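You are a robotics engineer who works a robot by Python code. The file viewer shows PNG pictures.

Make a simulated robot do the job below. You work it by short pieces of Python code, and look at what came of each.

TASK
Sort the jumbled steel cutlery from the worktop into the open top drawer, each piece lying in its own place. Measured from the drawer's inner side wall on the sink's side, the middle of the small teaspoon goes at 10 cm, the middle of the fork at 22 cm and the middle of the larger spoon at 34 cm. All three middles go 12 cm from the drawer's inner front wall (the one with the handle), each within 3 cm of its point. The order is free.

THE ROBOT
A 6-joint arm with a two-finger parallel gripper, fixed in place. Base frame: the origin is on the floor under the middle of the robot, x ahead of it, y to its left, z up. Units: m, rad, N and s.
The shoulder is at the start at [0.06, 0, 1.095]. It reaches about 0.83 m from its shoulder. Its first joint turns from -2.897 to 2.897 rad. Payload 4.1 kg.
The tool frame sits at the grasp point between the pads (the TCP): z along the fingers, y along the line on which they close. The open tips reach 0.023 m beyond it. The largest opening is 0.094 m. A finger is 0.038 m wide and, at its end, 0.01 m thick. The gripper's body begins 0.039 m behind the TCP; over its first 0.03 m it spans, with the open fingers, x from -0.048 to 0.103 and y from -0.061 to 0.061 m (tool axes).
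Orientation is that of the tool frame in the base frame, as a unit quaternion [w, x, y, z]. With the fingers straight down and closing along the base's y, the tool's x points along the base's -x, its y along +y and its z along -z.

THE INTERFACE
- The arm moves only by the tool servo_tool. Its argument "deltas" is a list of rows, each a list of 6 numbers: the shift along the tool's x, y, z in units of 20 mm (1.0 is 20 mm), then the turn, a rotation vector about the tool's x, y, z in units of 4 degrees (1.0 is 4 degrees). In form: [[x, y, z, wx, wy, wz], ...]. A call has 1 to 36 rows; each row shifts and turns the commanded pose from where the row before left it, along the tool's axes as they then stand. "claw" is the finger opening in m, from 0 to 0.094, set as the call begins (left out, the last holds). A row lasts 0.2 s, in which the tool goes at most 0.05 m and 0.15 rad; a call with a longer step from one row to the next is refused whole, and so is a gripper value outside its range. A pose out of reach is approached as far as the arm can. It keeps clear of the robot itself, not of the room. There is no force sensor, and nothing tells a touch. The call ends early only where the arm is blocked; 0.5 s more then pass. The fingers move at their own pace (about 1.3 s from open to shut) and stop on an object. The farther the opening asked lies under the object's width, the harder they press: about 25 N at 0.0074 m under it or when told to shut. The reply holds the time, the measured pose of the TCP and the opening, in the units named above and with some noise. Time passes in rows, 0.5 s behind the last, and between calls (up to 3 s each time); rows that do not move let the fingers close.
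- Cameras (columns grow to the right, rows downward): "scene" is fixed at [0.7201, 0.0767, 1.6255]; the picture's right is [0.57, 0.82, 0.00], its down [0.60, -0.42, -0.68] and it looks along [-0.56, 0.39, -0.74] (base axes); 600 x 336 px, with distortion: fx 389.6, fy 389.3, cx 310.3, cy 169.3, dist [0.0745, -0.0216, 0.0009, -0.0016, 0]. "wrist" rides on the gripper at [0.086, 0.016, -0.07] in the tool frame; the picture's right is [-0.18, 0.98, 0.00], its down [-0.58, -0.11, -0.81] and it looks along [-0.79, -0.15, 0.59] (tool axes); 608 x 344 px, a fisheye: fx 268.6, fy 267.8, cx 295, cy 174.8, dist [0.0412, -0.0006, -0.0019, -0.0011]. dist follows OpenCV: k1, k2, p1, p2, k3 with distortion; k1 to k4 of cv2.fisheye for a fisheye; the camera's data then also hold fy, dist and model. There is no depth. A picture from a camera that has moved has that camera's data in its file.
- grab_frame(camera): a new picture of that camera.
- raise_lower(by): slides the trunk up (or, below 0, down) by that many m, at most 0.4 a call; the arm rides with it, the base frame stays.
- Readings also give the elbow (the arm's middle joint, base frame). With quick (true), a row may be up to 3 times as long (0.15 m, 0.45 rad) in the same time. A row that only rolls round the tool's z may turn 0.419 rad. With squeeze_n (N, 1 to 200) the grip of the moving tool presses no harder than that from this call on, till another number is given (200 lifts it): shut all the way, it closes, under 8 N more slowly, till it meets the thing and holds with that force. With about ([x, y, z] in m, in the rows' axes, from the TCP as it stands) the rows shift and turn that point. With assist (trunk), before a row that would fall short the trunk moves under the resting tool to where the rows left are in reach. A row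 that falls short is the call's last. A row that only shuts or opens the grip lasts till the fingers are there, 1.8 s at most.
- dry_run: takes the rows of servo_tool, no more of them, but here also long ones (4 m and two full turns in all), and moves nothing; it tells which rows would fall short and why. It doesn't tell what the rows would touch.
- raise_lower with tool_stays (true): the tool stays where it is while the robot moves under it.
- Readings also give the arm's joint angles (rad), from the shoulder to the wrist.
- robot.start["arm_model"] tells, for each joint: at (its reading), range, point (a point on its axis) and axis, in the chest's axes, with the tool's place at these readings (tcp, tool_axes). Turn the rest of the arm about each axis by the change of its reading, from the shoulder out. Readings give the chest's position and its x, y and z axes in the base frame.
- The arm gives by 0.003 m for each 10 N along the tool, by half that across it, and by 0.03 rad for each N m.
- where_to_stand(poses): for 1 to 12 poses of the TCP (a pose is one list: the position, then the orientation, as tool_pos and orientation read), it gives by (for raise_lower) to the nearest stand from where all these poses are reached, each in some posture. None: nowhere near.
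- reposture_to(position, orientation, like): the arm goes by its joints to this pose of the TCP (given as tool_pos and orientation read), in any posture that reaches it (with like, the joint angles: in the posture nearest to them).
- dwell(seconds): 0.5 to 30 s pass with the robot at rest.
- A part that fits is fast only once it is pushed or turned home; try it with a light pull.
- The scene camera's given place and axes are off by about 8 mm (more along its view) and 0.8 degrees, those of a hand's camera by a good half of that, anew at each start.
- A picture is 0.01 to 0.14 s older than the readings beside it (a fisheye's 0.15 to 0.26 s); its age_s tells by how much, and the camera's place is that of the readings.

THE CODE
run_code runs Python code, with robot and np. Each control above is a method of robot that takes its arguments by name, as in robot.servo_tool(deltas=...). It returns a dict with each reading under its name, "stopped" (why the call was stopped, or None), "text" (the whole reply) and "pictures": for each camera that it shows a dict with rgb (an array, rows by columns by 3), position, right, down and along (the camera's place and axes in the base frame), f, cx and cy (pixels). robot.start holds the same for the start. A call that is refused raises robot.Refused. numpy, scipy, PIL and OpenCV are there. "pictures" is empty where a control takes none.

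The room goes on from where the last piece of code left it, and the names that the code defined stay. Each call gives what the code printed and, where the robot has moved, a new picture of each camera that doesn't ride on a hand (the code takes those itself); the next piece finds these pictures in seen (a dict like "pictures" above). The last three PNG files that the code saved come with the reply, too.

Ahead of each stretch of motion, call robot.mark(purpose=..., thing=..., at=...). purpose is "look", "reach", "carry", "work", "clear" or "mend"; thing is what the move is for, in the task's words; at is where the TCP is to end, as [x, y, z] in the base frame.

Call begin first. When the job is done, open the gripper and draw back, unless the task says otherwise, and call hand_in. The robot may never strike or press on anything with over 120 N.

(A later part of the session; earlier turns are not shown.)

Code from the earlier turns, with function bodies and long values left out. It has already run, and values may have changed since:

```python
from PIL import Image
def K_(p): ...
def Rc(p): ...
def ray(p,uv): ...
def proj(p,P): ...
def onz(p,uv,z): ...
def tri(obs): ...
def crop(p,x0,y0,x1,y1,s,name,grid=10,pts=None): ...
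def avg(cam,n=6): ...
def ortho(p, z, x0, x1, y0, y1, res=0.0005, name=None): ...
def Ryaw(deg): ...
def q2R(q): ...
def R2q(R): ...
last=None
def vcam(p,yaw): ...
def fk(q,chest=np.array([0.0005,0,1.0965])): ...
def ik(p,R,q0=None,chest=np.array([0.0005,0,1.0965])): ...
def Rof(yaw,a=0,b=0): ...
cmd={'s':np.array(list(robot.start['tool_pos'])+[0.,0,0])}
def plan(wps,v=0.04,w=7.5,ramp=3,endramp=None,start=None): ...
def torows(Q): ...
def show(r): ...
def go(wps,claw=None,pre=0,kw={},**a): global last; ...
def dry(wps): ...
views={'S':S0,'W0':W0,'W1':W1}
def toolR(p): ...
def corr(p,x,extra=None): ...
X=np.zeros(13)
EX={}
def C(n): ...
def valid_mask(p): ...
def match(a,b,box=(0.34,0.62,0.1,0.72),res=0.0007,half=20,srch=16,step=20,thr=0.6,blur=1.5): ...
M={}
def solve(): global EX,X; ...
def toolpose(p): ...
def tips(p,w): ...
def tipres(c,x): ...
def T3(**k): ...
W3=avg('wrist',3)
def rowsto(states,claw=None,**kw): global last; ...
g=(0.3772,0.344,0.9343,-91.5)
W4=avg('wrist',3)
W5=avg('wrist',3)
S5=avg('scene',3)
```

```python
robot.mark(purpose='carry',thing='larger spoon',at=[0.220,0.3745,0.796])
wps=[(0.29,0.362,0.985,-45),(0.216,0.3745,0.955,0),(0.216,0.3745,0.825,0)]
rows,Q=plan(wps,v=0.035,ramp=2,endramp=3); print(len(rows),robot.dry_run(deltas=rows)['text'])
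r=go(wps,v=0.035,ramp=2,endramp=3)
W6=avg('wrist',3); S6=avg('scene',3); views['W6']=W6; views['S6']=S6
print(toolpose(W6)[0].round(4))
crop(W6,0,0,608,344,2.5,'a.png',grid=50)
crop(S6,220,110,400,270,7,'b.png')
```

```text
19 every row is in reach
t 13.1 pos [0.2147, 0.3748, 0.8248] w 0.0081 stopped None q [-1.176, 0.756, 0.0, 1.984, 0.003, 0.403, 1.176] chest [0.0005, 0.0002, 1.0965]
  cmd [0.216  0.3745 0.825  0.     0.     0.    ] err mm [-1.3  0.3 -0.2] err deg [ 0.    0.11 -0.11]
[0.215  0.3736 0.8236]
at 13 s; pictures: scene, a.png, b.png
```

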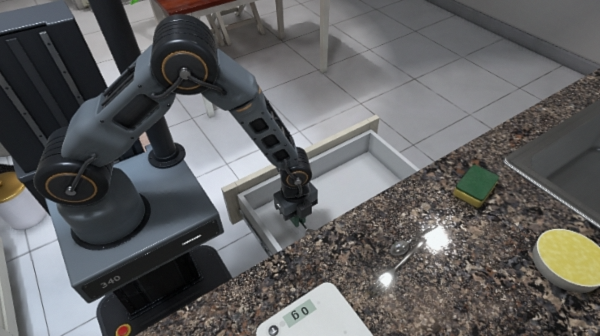

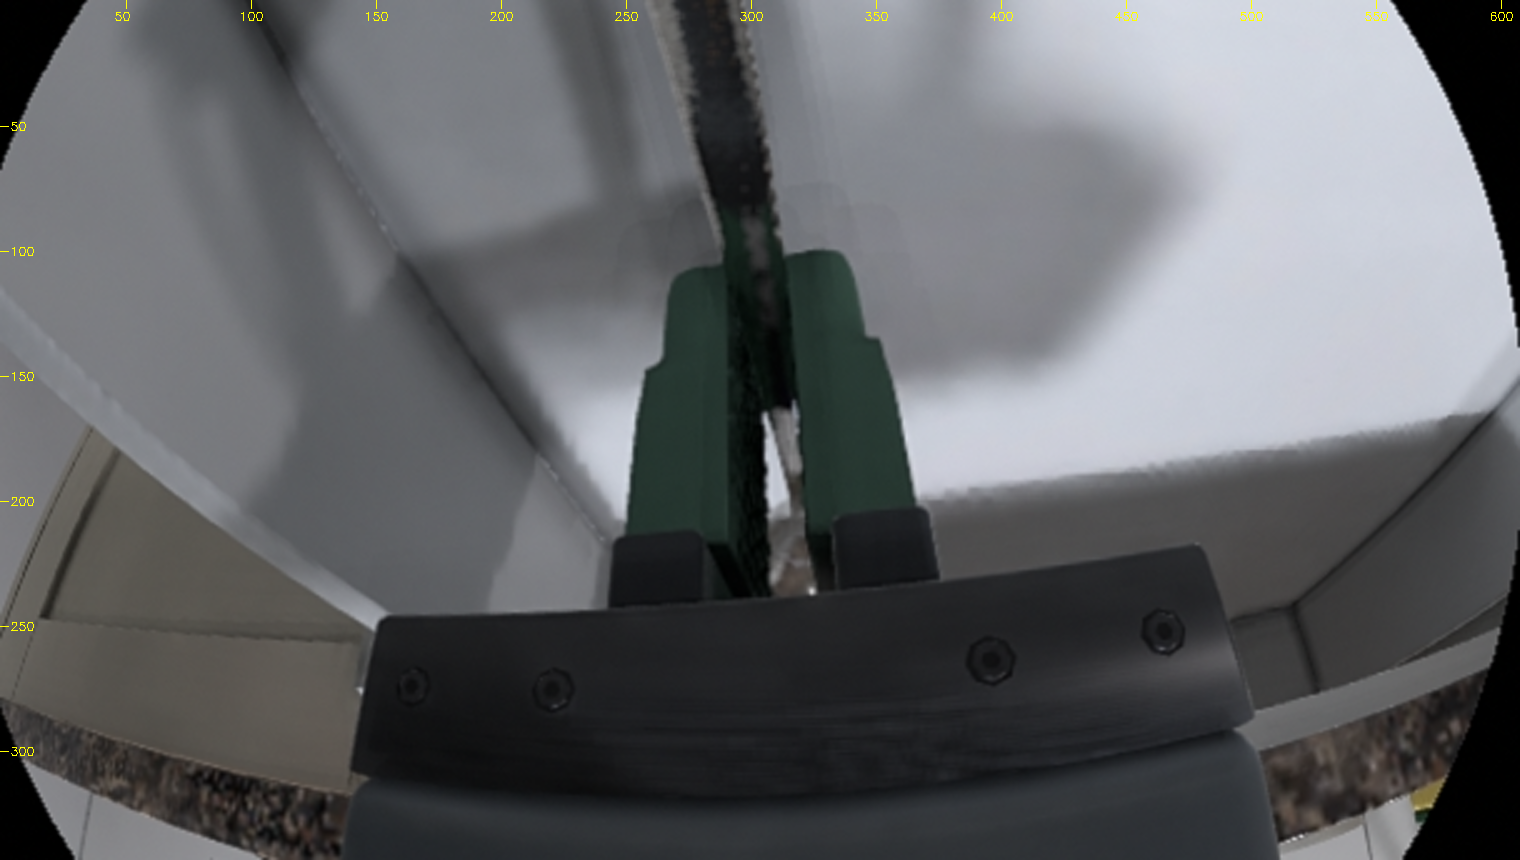

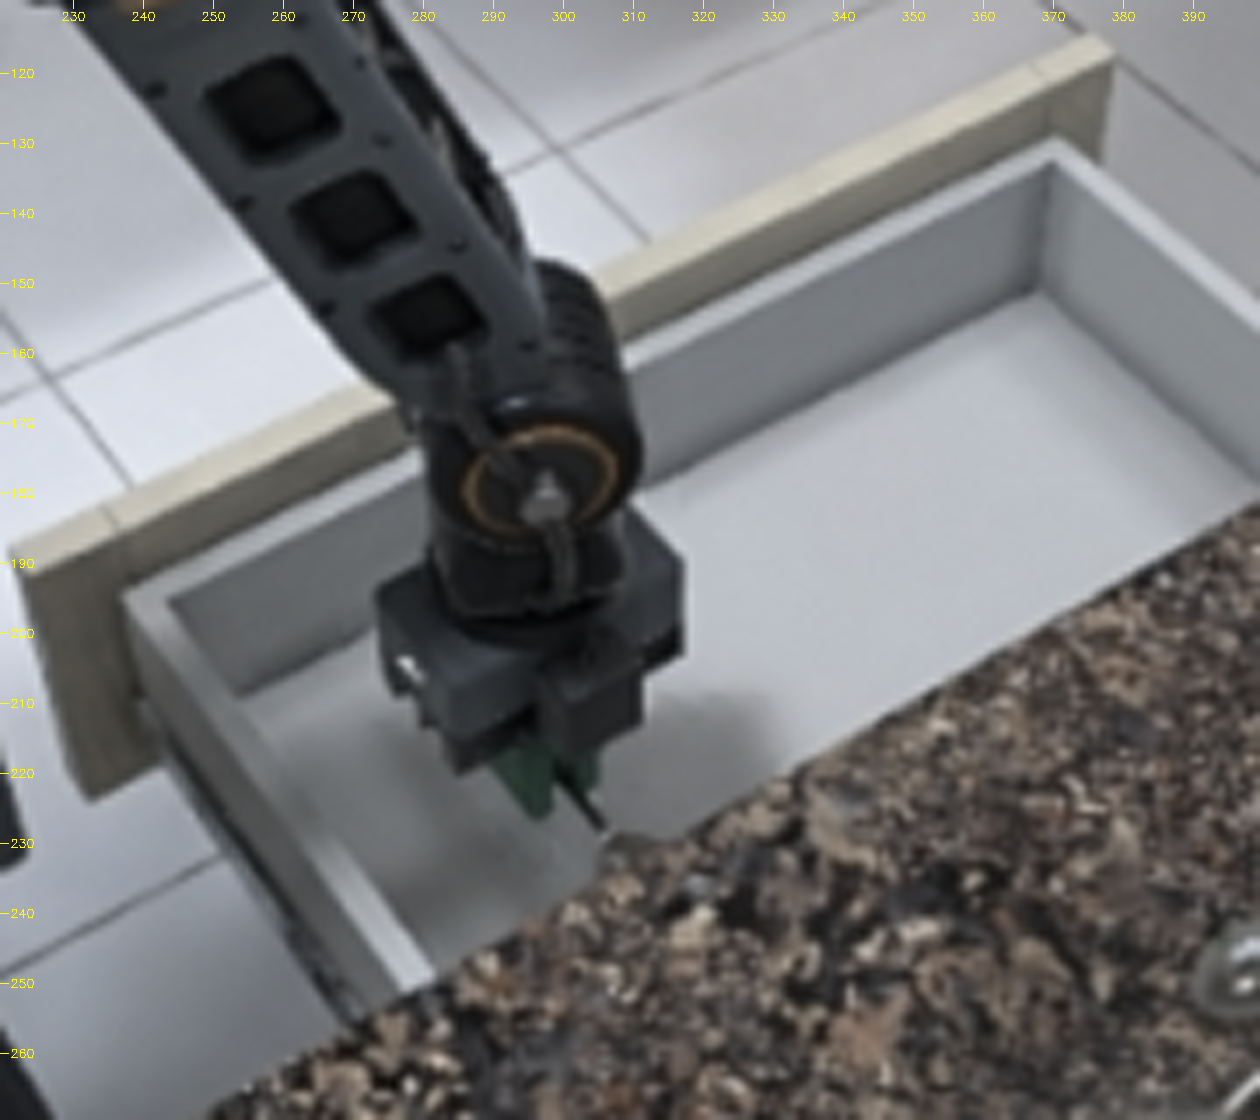

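```python
for z in (0.766,0.768,0.77,0.772,0.774):
    print(z,onz(C('W6'),[(107,14),(153,90),(214.5,181),(238,211),(595,165),(519,241)],z)[:,:2].round(4).tolist(), 'W2',onz(C('W2'),[(134.3,131),(222,109)],z)[:,:2].round(4).tolist())
crop(W6,80,0,260,230,5,'a.png',pts=proj(C('W6'),[(x,0.2855,0.77) for x in np.arange(0.16,0.38,0.02)]+[(x,0.2855,0.848) for x in np.arange(0.16,0.38,0.02)]))
```

```text
0.766 [[0.1413, 0.2862], [0.1934, 0.2863], [0.2887, 0.2854], [0.3414, 0.2863], [0.3454, 0.7127], [0.5799, 0.7197]] W2 [[0.095, 0.2847], [0.2509, 0.2839]]
0.768 [[0.141, 0.2878], [0.1923, 0.2879], [0.2861, 0.287], [0.338, 0.2879], [0.3419, 0.7074], [0.5726, 0.7142]] W2 [[0.0971, 0.2862], [0.252, 0.2854]]
0.77 [[0.1408, 0.2893], [0.1913, 0.2894], [0.2835, 0.2886], [0.3345, 0.2895], [0.3383, 0.7021], [0.5653, 0.7088]] W2 [[0.0993, 0.2876], [0.253, 0.2869]]
0.772 [[0.1406, 0.2909], [0.1902, 0.291], [0.2809, 0.2902], [0.331, 0.291], [0.3348, 0.6968], [0.5579, 0.7034]] W2 [[0.1015, 0.2891], [0.254, 0.2883]]
0.774 [[0.1403, 0.2925], [0.1891, 0.2926], [0.2783, 0.2918], [0.3276, 0.2926], [0.3313, 0.6915], [0.5506, 0.6979]] W2 [[0.1037, 0.2906], [0.2551, 0.2898]]
at 13 s; pictures: a.png
```

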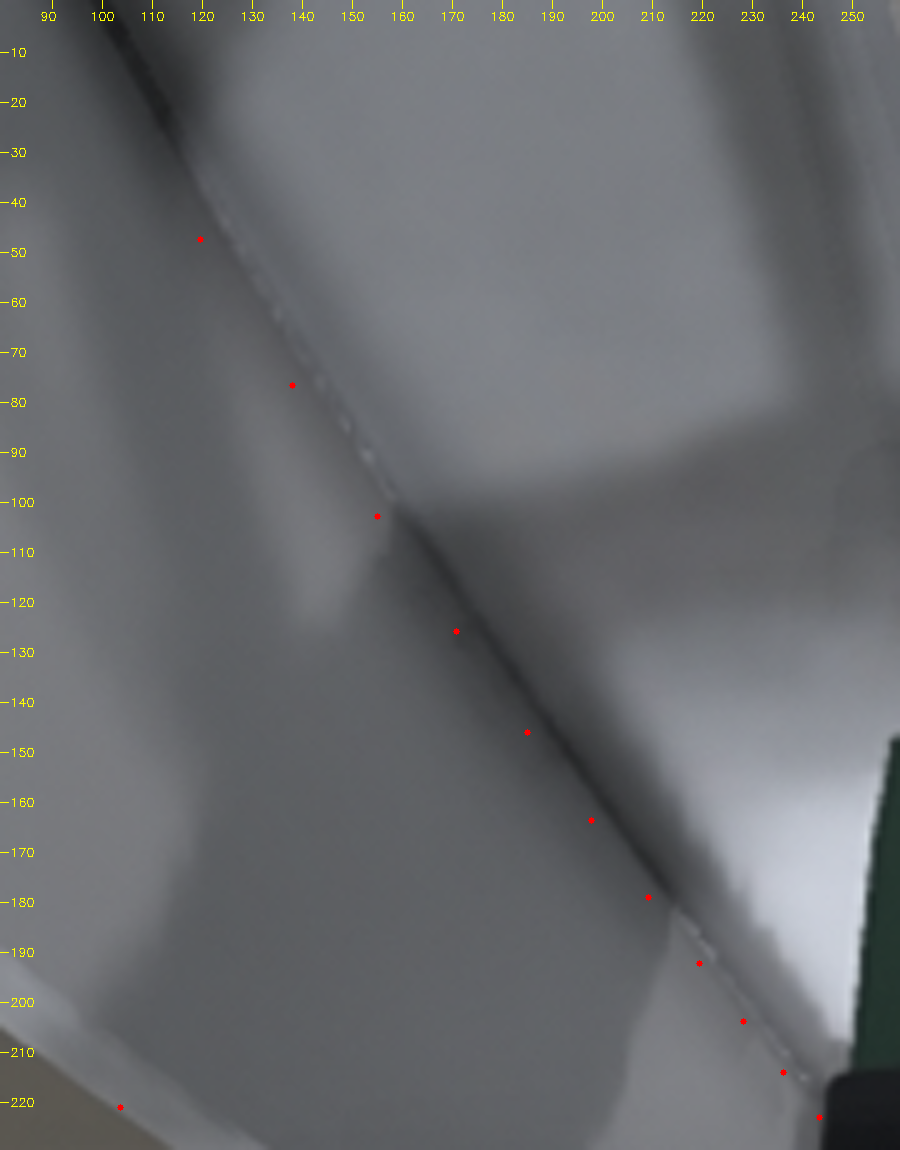

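```python
robot.mark(purpose='carry',thing='larger spoon',at=[0.220,0.3745,0.7935])
r=go([(0.221,0.375,0.7935,0)],v=0.014,ramp=1,endramp=2)
W7=avg('wrist',3); views['W7']=W7
print(toolpose(W7)[0].round(4))
crop(W7,0,0,608,344,2.5,'a.png',grid=50)
```

```text
t 14.2 pos [0.2219, 0.3763, 0.7933] w 0.0081 stopped None q [-1.164, 0.85, 0.0, 1.941, 0.002, 0.354, 1.166] chest [0.0006, 0.0002, 1.0965]
  cmd [0.221  0.375  0.7935 0.     0.     0.    ] err mm [ 0.9  1.3 -0.2] err deg [-0.11  0.11 -0.11]
[0.2208 0.3742 0.7931]
at 14 s; pictures: scene, a.png
```

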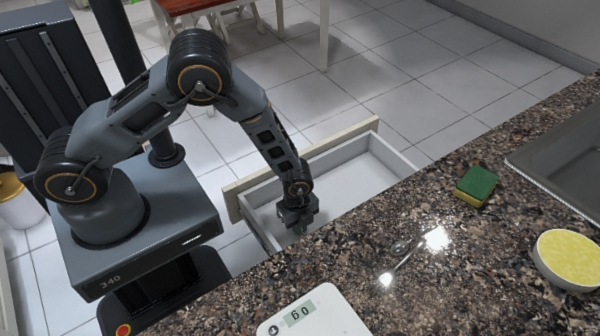

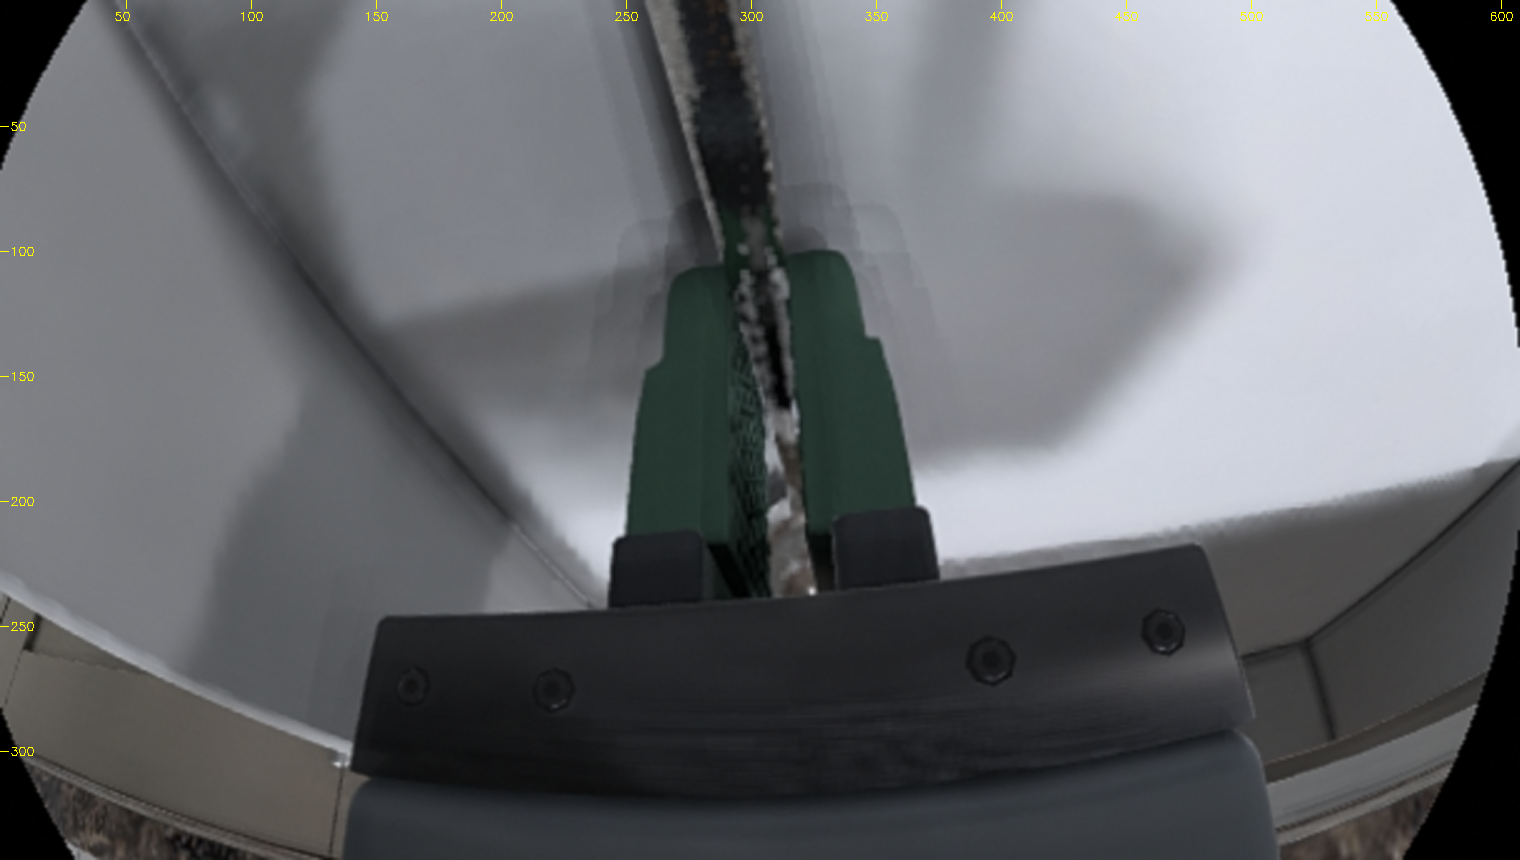

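```python
for z in (0.762,0.764,0.766,0.768,0.77):
    print(z,'W6',onz(C('W6'),[(125,44),(153,90),(214.5,181),(238,211),(595,165),(519,241)],z)[:,1].round(4).tolist(), 'W7',onz(C('W7'),[(52,11),(103,84),(204,208),(235,239),(604,187),(522.5,256)],z)[:,1].round(4).tolist())
crop(W7,30,0,250,250,5,'a.png',pts=[(52,11),(103,84),(204,208),(235,239)])
a=np.hstack([W6['rgb'][140:310,480:608],W7['rgb'][140:310,480:608]]); q=dict(W7); q['rgb']=a
crop(W6,480,140,608,300,7,'b.png',pts=[(595,165),(519,241)]); crop(W7,480,140,608,300,7,'c.png',pts=[(604,187),(522.5,256)])
```

```text
0.762 W6 [0.2834, 0.2832, 0.2823, 0.2832, 0.7234, 0.7305] W7 [0.2821, 0.2833, 0.2822, 0.2833, 0.7222, 0.7273]
0.764 W6 [0.285, 0.2847, 0.2839, 0.2848, 0.7181, 0.7251] W7 [0.2842, 0.2854, 0.2843, 0.2853, 0.7152, 0.7203]
0.766 W6 [0.2865, 0.2863, 0.2854, 0.2863, 0.7127, 0.7197] W7 [0.2863, 0.2874, 0.2864, 0.2874, 0.7083, 0.7132]
0.768 W6 [0.2881, 0.2879, 0.287, 0.2879, 0.7074, 0.7142] W7 [0.2884, 0.2895, 0.2885, 0.2895, 0.7013, 0.7062]
0.77 W6 [0.2897, 0.2894, 0.2886, 0.2895, 0.7021, 0.7088] W7 [0.2905, 0.2916, 0.2905, 0.2916, 0.6944, 0.6991]
at 14 s; pictures: a.png, b.png, c.png
```

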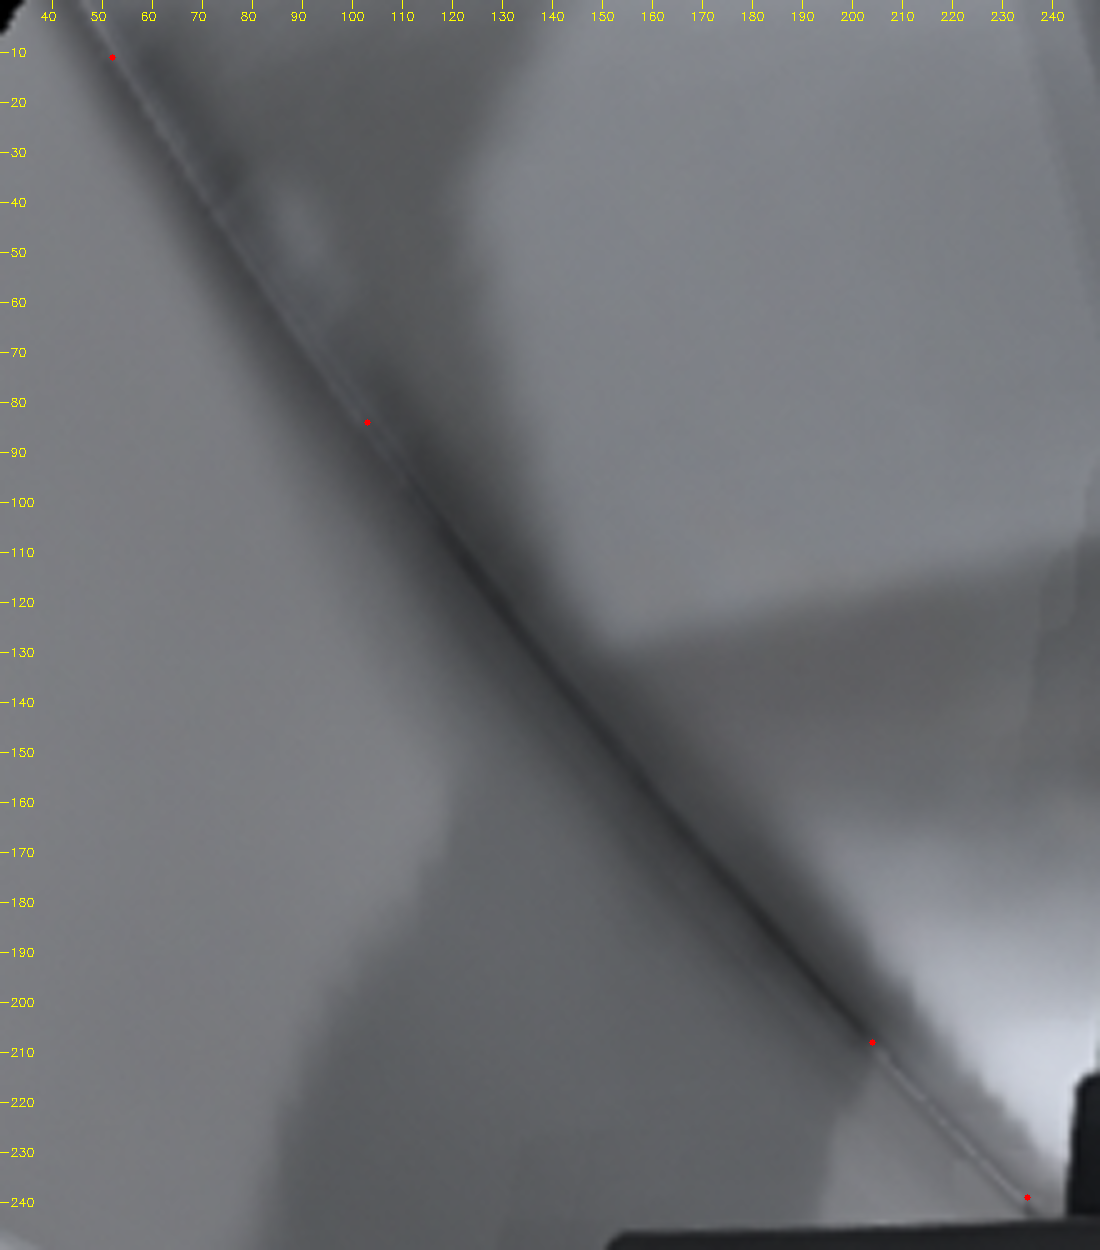

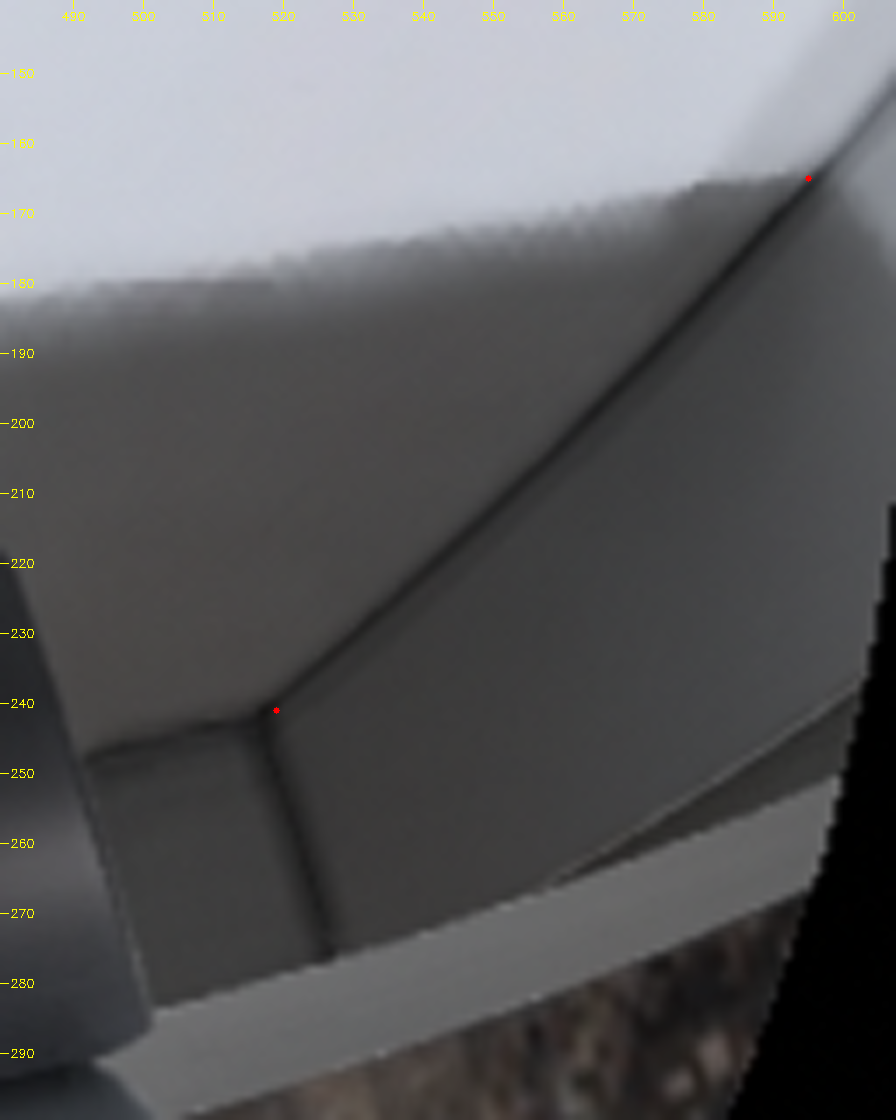

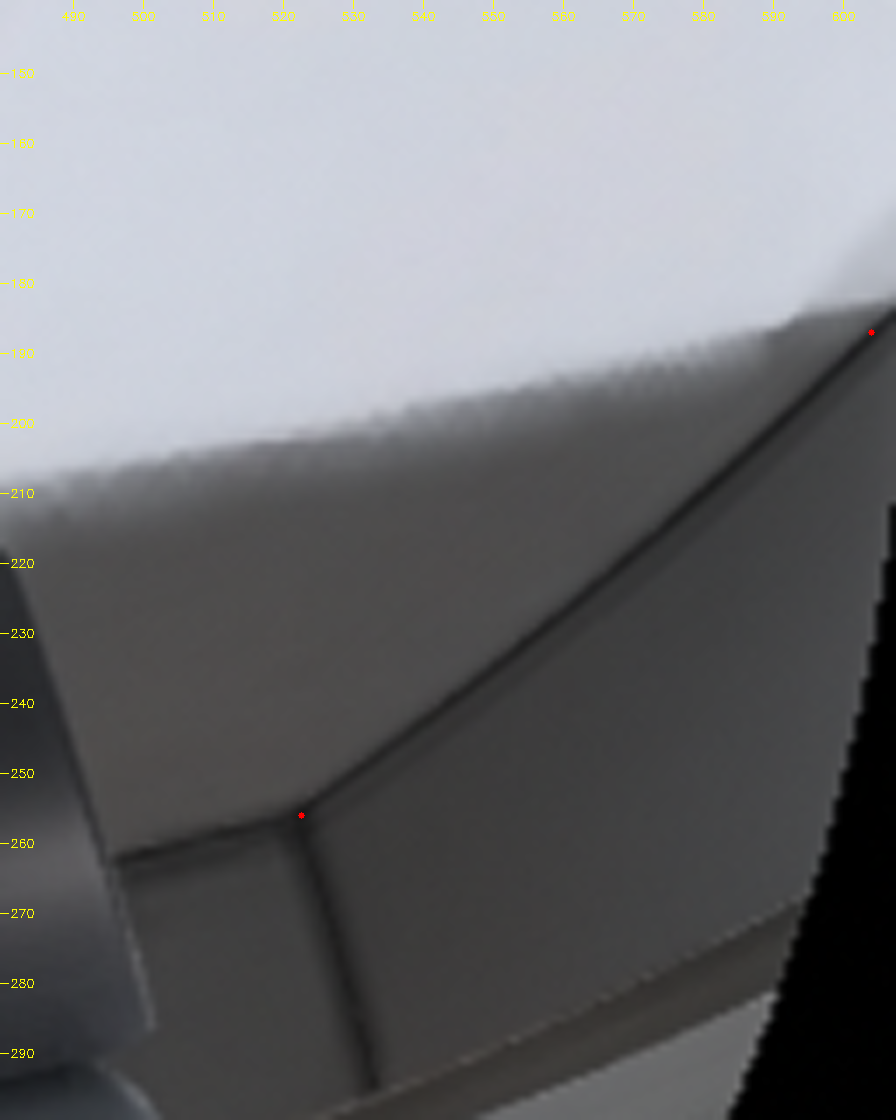

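```python
r=rowsto([(0.221,0.375,0.7903,0)])
robot.mark(purpose='clear',thing='larger spoon',at=[0.221,0.378,0.90])
r=go([(0.221,0.378,0.90,0)],claw=0.024,pre=3,v=0.035,ramp=2,endramp=1)
W8=avg('wrist',3); S8=avg('scene',3); views['W8']=W8; views['S8']=S8
print(toolpose(W8)[0].round(4))
crop(W8,0,0,608,344,2.5,'a.png',grid=50)
crop(S8,220,110,460,310,6,'b.png')
```

```text
t 14.6 pos [0.2219, 0.3765, 0.793] w 0.0081 stopped None q [-1.164, 0.853, 0.0, 1.937, 0.007, 0.356, 1.159] chest [0.0003, -0.0005, 1.0967]
  cmd [0.221  0.375  0.7903 0.     0.     0.    ] err mm [0.9 1.5 2.7] err deg [-0.11  0.11 -0.11]
t 17.1 pos [0.22, 0.3758, 0.9017] w 0.0242 stopped None q [-1.168, 0.557, 0.0, 2.007, 0.003, 0.578, 1.168] chest [0.0006, 0.0, 1.0965]
  cmd [0.221 0.378 0.9   0.    0.    0.   ] err mm [-1.  -2.2  1.7] err deg [ 0.    0.11 -0.11]
[0.2202 0.3773 0.9009]
at 17 s; pictures: scene, a.png, b.png
```

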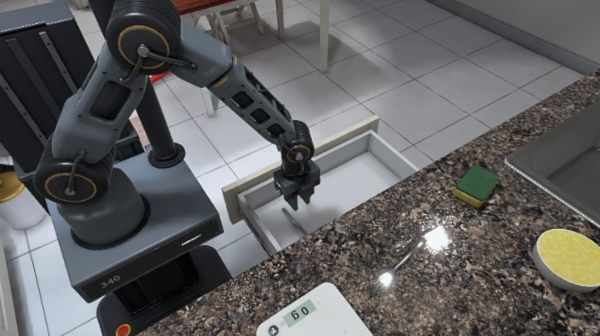

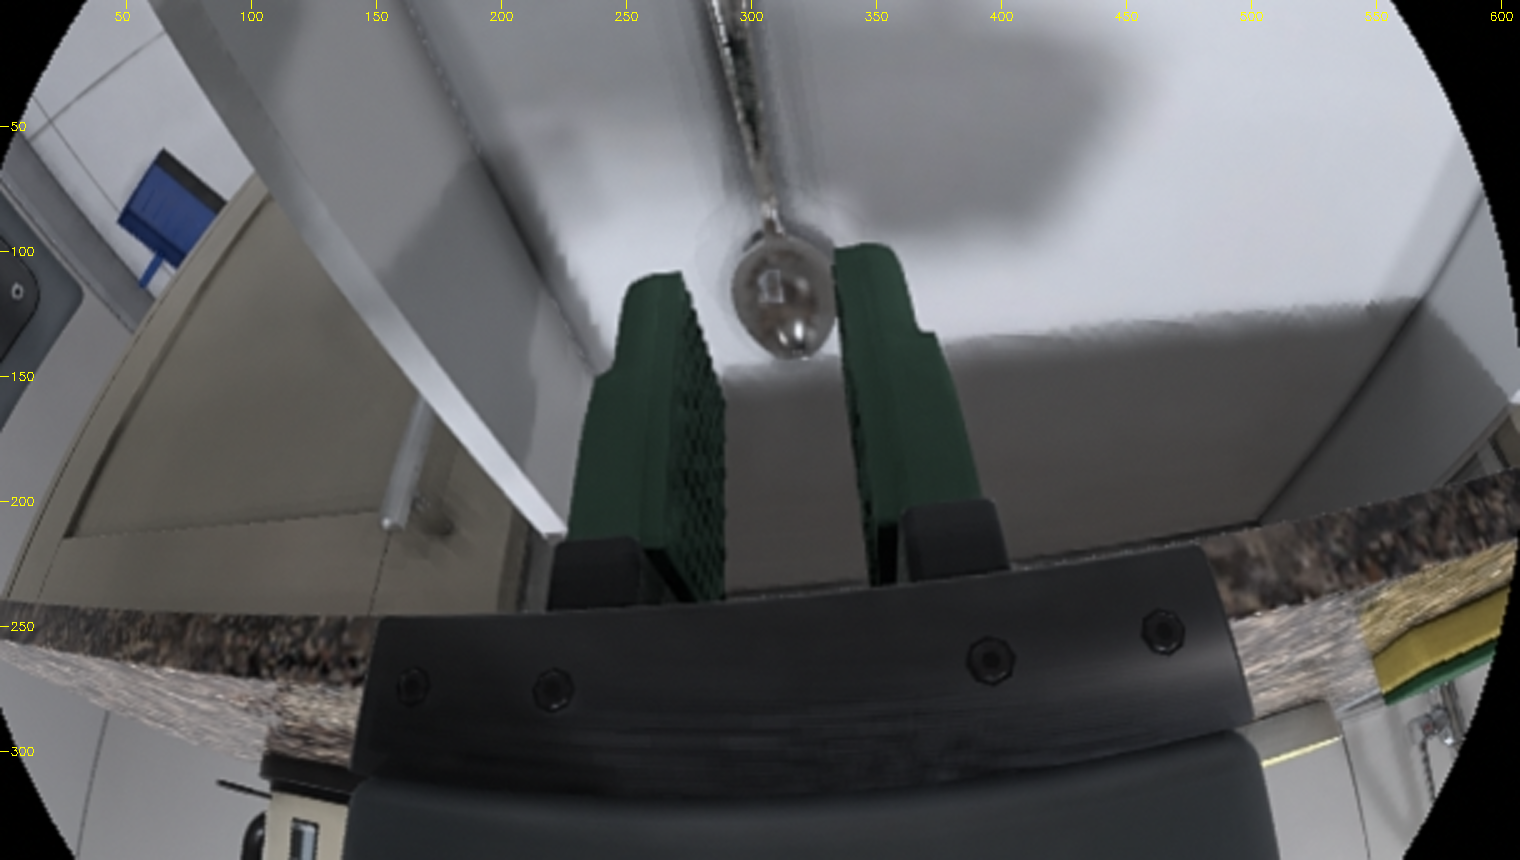

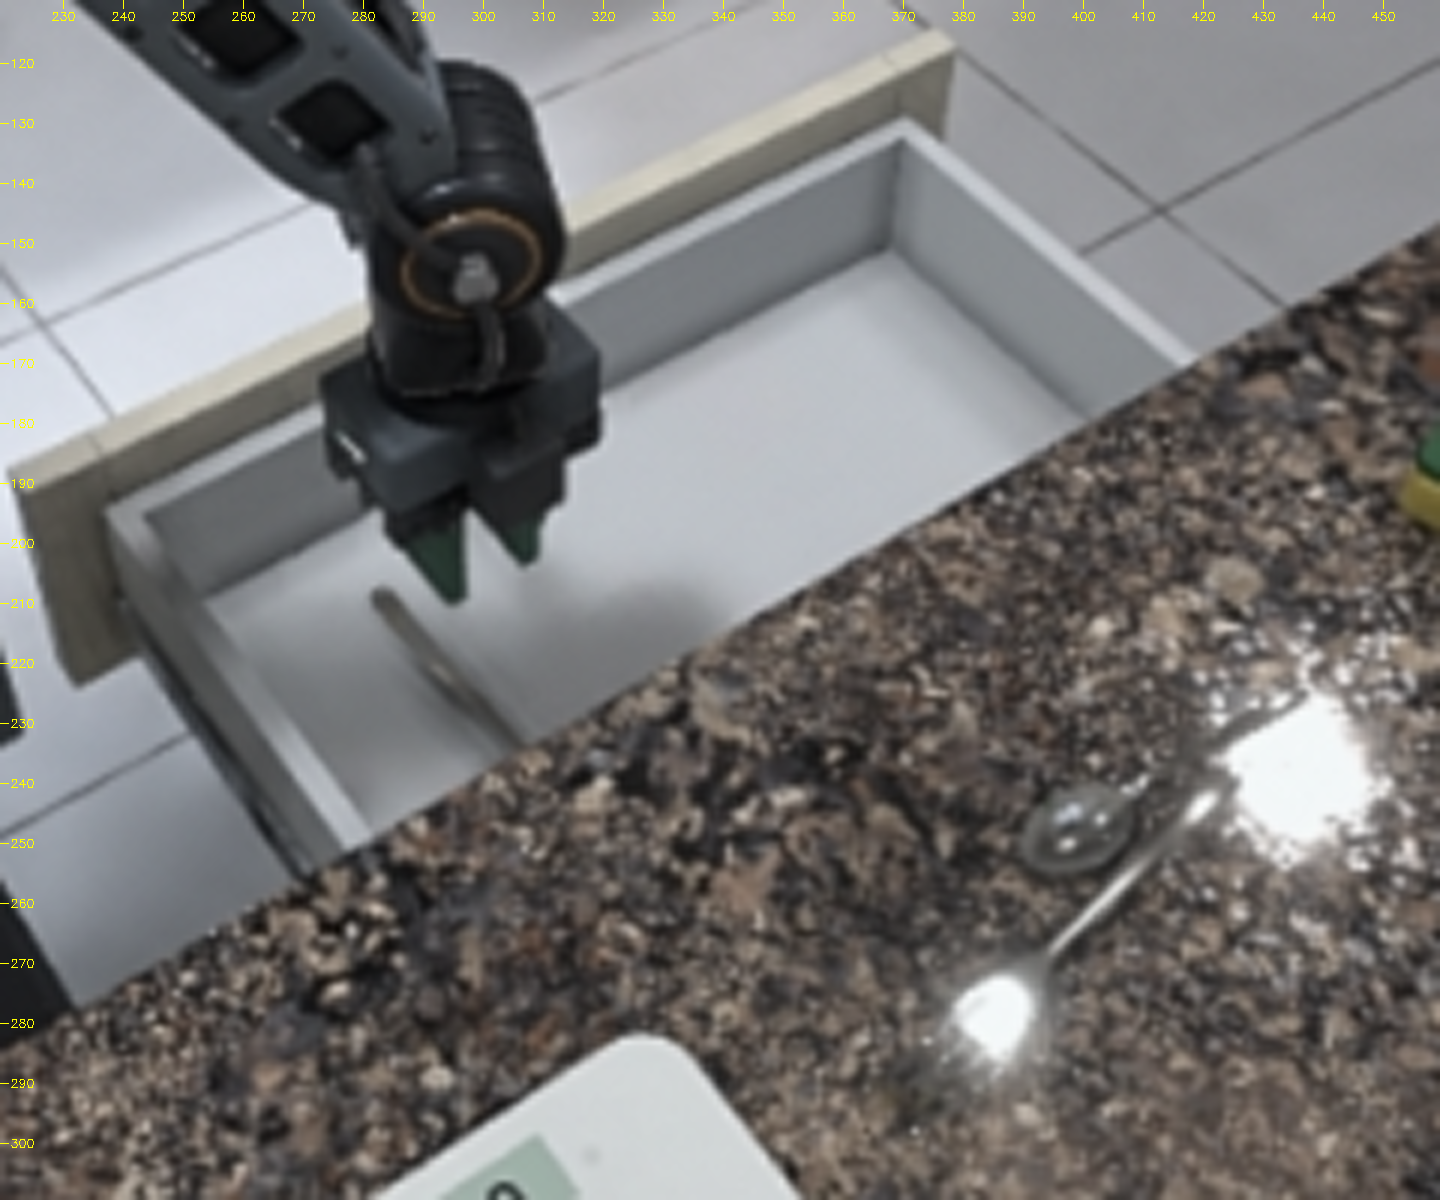

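```python
ZF=0.768
e=onz(C('S8'),[(282.3,207.3)],ZF+0.002)[0]; t=onz(C('W8'),[(318.5,143.5)],ZF+0.012)[0]
print(e.round(4),t.round(4),'mid',((e+t)/2).round(4),'len',np.linalg.norm(e-t).round(4))
# fork and teaspoon outline from earlier views
print('fork end',onz(C('W1'),[(521,87)],X[12]+0.002).round(4),onz(C('S'),[(424.5,240.5)],X[12]+0.002).round(4))
print('fork neck',T3(S=(394,269),W1=(456,143),W2=(517,42)))
print('tea end',onz(C('W1'),[(550.5,60)],X[12]+0.002).round(4))
wps=[(0.245,0.39,0.975,-8),(0.40,0.425,1.0,-55),(0.497,0.44,0.975,-81.5)]
rows,Q=plan(wps,ramp=2); print(len(rows),robot.dry_run(deltas=rows)['text']); print(Q[:,:4].round(3))
```

```text
[0.1371 0.3752 0.77  ] [0.3352 0.3737 0.78  ] mid [0.2362 0.3744 0.775 ] len 0.1983
fork end [[0.4827 0.533  0.9132]] [[0.4844 0.5276 0.9132]]
fork neck (array([0.5   , 0.4226, 0.9235]), [[-0.3, -0.2], [-0.9, 0.9], [1.0, -3.4]])
tea end [[0.47   0.582  0.9132]]
14 every row is in reach
[[  0.221   0.378   0.9     0.   ]
 [  0.224   0.38    0.915  -1.035]
 [  0.231   0.384   0.944  -3.335]
 [  0.246   0.39    0.976  -8.425]
 [  0.269   0.398   0.985 -15.589]
 [  0.292   0.403   0.99  -22.753]
 [  0.315   0.409   0.994 -29.918]
 [  0.339   0.413   0.997 -37.082]
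 [  0.363   0.418   0.999 -44.246]
 [  0.388   0.423   1.    -51.41 ]
 [  0.413   0.427   0.999 -58.574]
 [  0.438   0.432   0.995 -65.739]
 [  0.465   0.436   0.987 -72.903]
 [  0.486   0.439   0.979 -78.634]
 [  0.497   0.44    0.975 -81.5  ]]
at 17 s; pictures: scene
```

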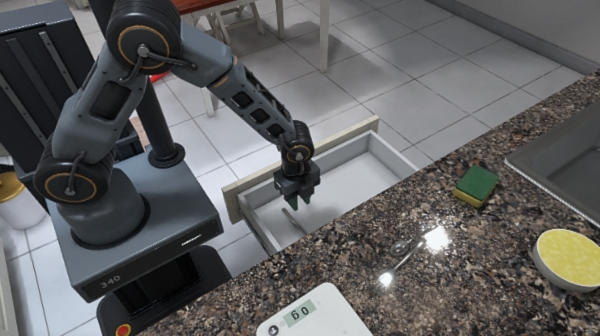

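```python
print('W3 neck',onz(C('W3'),[(322,197)],0.924).round(4),'tip',onz(C('W3'),[(330,234)],0.924).round(4))
print('W8 neck',onz(C('W8'),[(309,93)],ZF+0.013).round(4),'bowl width',onz(C('W8'),[(293,117),(334,117)],ZF+0.012).round(4))
_=ortho(C('W8'),ZF+0.012,0.10,0.36,0.28,0.47,0.0003,'a.png')
_=ortho(C('S8'),ZF+0.002,0.08,0.30,0.26,0.76,0.0004,'b.png')
im=np.hstack([v['rgb'][80:245,270:360] for v in (W3,W4,W5,W6,W7)])
Image.fromarray(im).resize((im.shape[1]*4,im.shape[0]*4),Image.BICUBIC).save('c.png')
```

```text
W3 neck [[0.3759 0.2909 0.924 ]] tip [[0.3749 0.2332 0.924 ]]
W8 neck [[0.2694 0.3739 0.781 ]] bowl width [[0.2946 0.3551 0.78  ]
 [0.3016 0.3925 0.78  ]]
at 17 s; pictures: a.png, b.png, c.png
```

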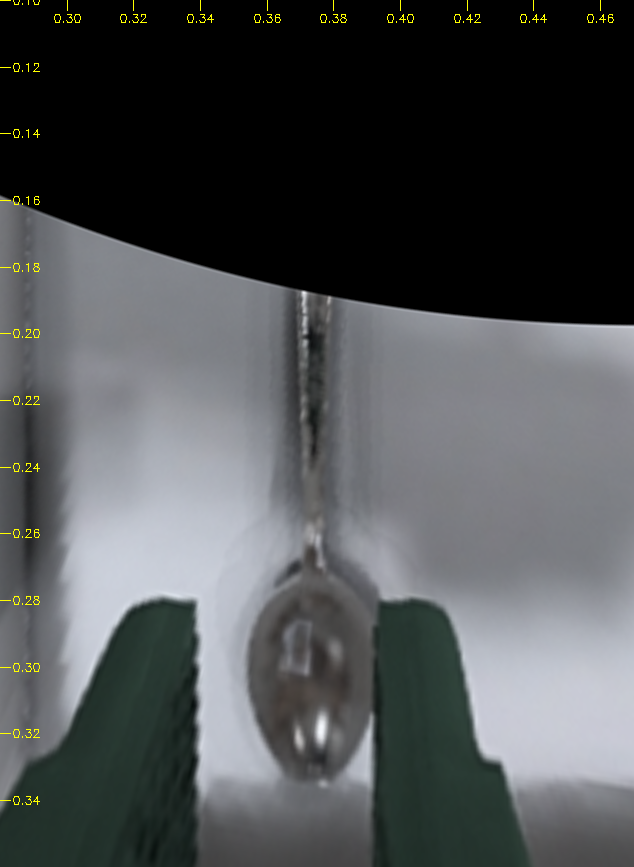

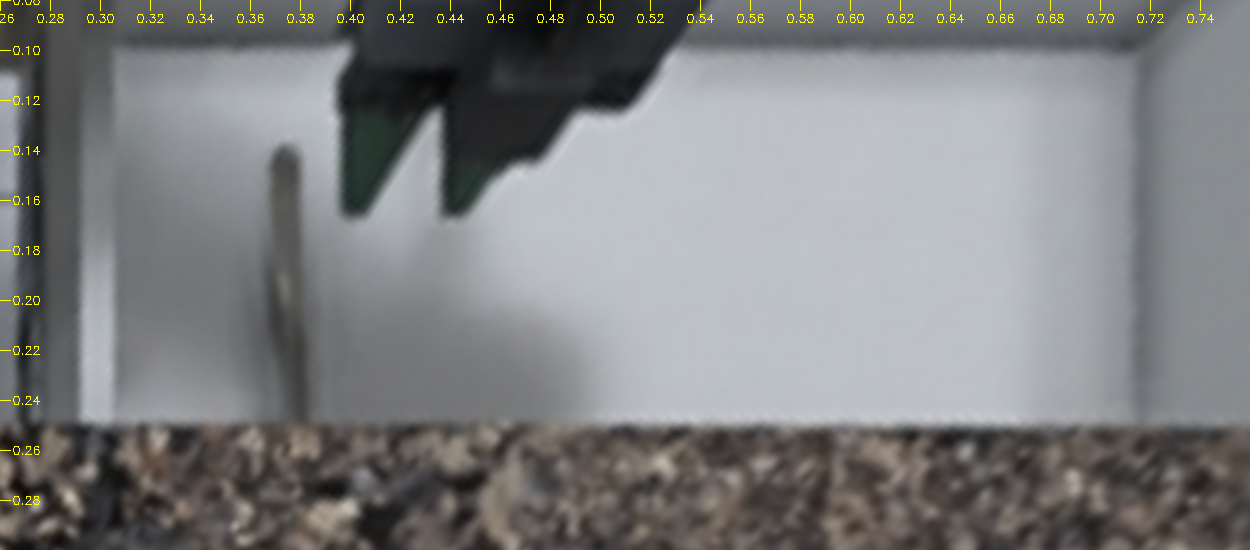

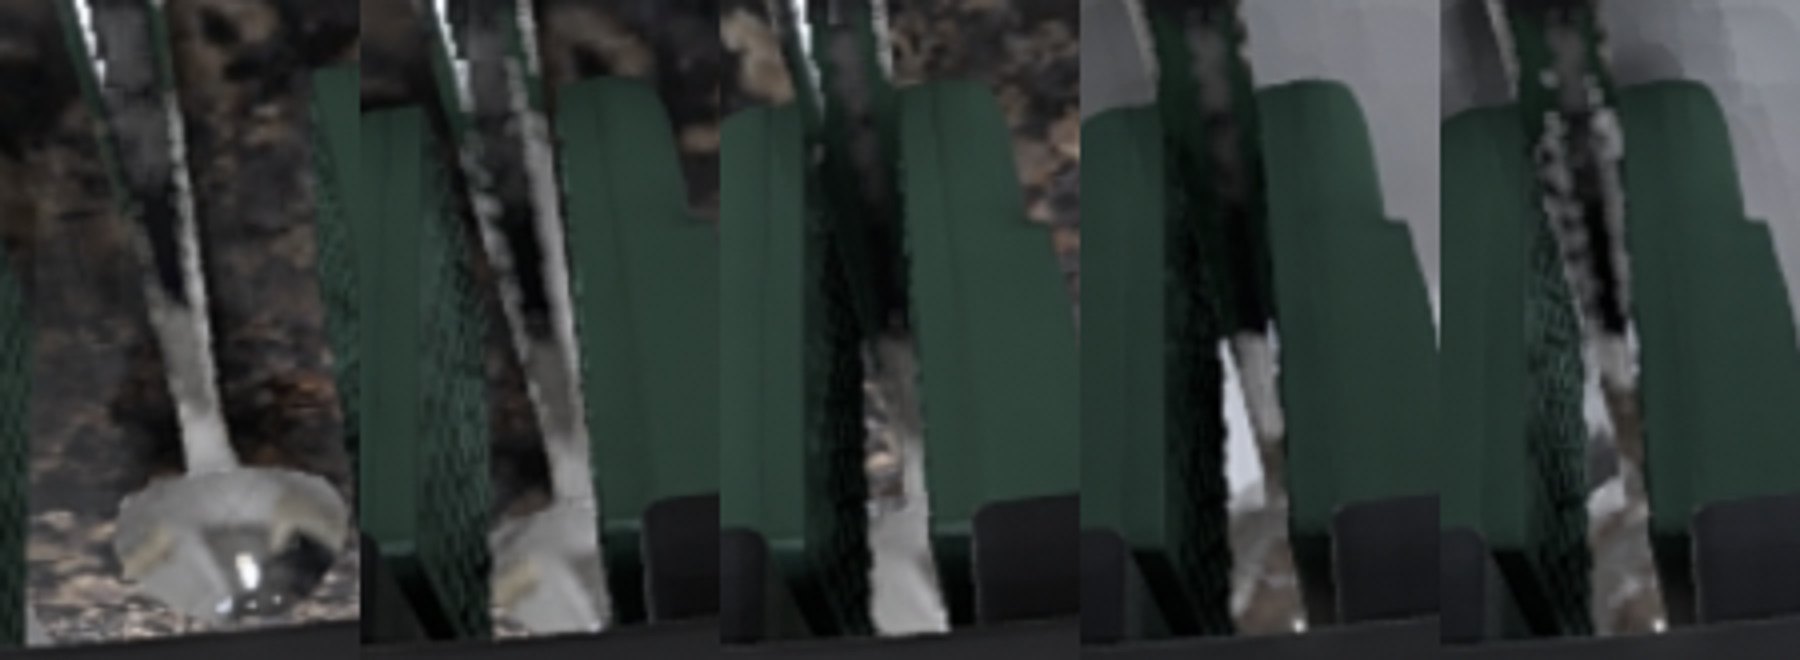

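```python
robot.mark(purpose='reach',thing='fork',at=[0.4975,0.44,0.937])
r=go([(0.245,0.39,0.975,-8),(0.40,0.425,1.0,-55),(0.4975,0.44,0.972,-81.5)],claw=0.016,ramp=1,endramp=3)
W9=avg('wrist',4); S9=avg('scene',3); views['W9']=W9; views['S9']=S9
print(toolpose(W9)[0].round(4))
for a in ('S','W1','W2'):
    m=match(a,'W9',box=(0.36,0.62,0.3,0.5),res=0.0006,srch=10,step=14); M[(a,'W9')]=m; print(a,len(m),np.median(m[:,6:],0).round(4))
solve()
crop(W9,0,0,608,344,2.5,'a.png',grid=50)
_=ortho(C('W9'),X[12]+0.011,0.44,0.56,0.32,0.52,0.00015,'b.png')
crop(S9,350,190,470,310,9,'c.png')
```

```text
t 20.3 pos [0.499, 0.4419, 0.9726] w 0.0163 stopped None q [-0.787, 1.058, 0.0, 0.819, 0.005, 1.262, 2.211] chest [0.0005, 0.0002, 1.0965]
  cmd [  0.4975   0.44     0.972  -81.5      0.       0.    ] err mm [1.5 1.9 0.6] err deg [ 0.24  0.1  -0.15]
[0.4992 0.4402 0.9723]
S 213 [0.002  0.0018]
W1 168 [0.0018 0.0016]
W2 45 [0.0022 0.0025]
scene [10.1 -8.3  6.3] [-0.06  0.57  0.26] wrist [ 2.3 -6.   3.7] [-0.34 -0.37  0.13] z 0.9107 sd [1.7 1.5 1.4 1.6 1.8 1.9 0.5 0.4 0.5 1.  1.1 1.8 0.5] cost 98.0
  S W0 198 med abs mm [0.29 0.18]
  S W1 237 med abs mm [0.13 0.12]
  W0 W1 219 med abs mm [0.52 0.26]
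  S W2 102 med abs mm [0.09 0.12]
  W1 W2 90 med abs mm [0.14 0.23]
  W2 W3 105 med abs mm [0.07 0.04]
  W1 W3 16 med abs mm [0.09 0.11]
  S W9 213 med abs mm [0.1  0.16]
  W1 W9 168 med abs mm [0.12 0.08]
  W2 W9 45 med abs mm [0.14 0.14]
  W0 [0.2 0.2 0. ] [ 0.09 -0.09 -0.06]
  W1 [-0.3 -0.4  0. ] [0.1  0.04 0.05]
  W2 [ 0.5  0.3 -1.1] [ 0.08 -0.05 -0.21]
  W3 [0.2 0.3 0.5] [-0.   -0.03 -0.01]
  W4 [-0.  0.  0.] [-0. -0. -0.]
  W5 [-0.  0.  0.] [-0. -0. -0.]
  W6 [ 0. -0. -0.] [-0. -0. -0.]
  W7 [ 0. -0. -0.] [-0. -0. -0.]
  W8 [-0. -0.  0.] [-0. -0. -0.]
  W9 [-0.8 -0.3  0.5] [-0.14  0.19  0.21]
at 20 s; pictures: scene, a.png, b.png, c.png
```

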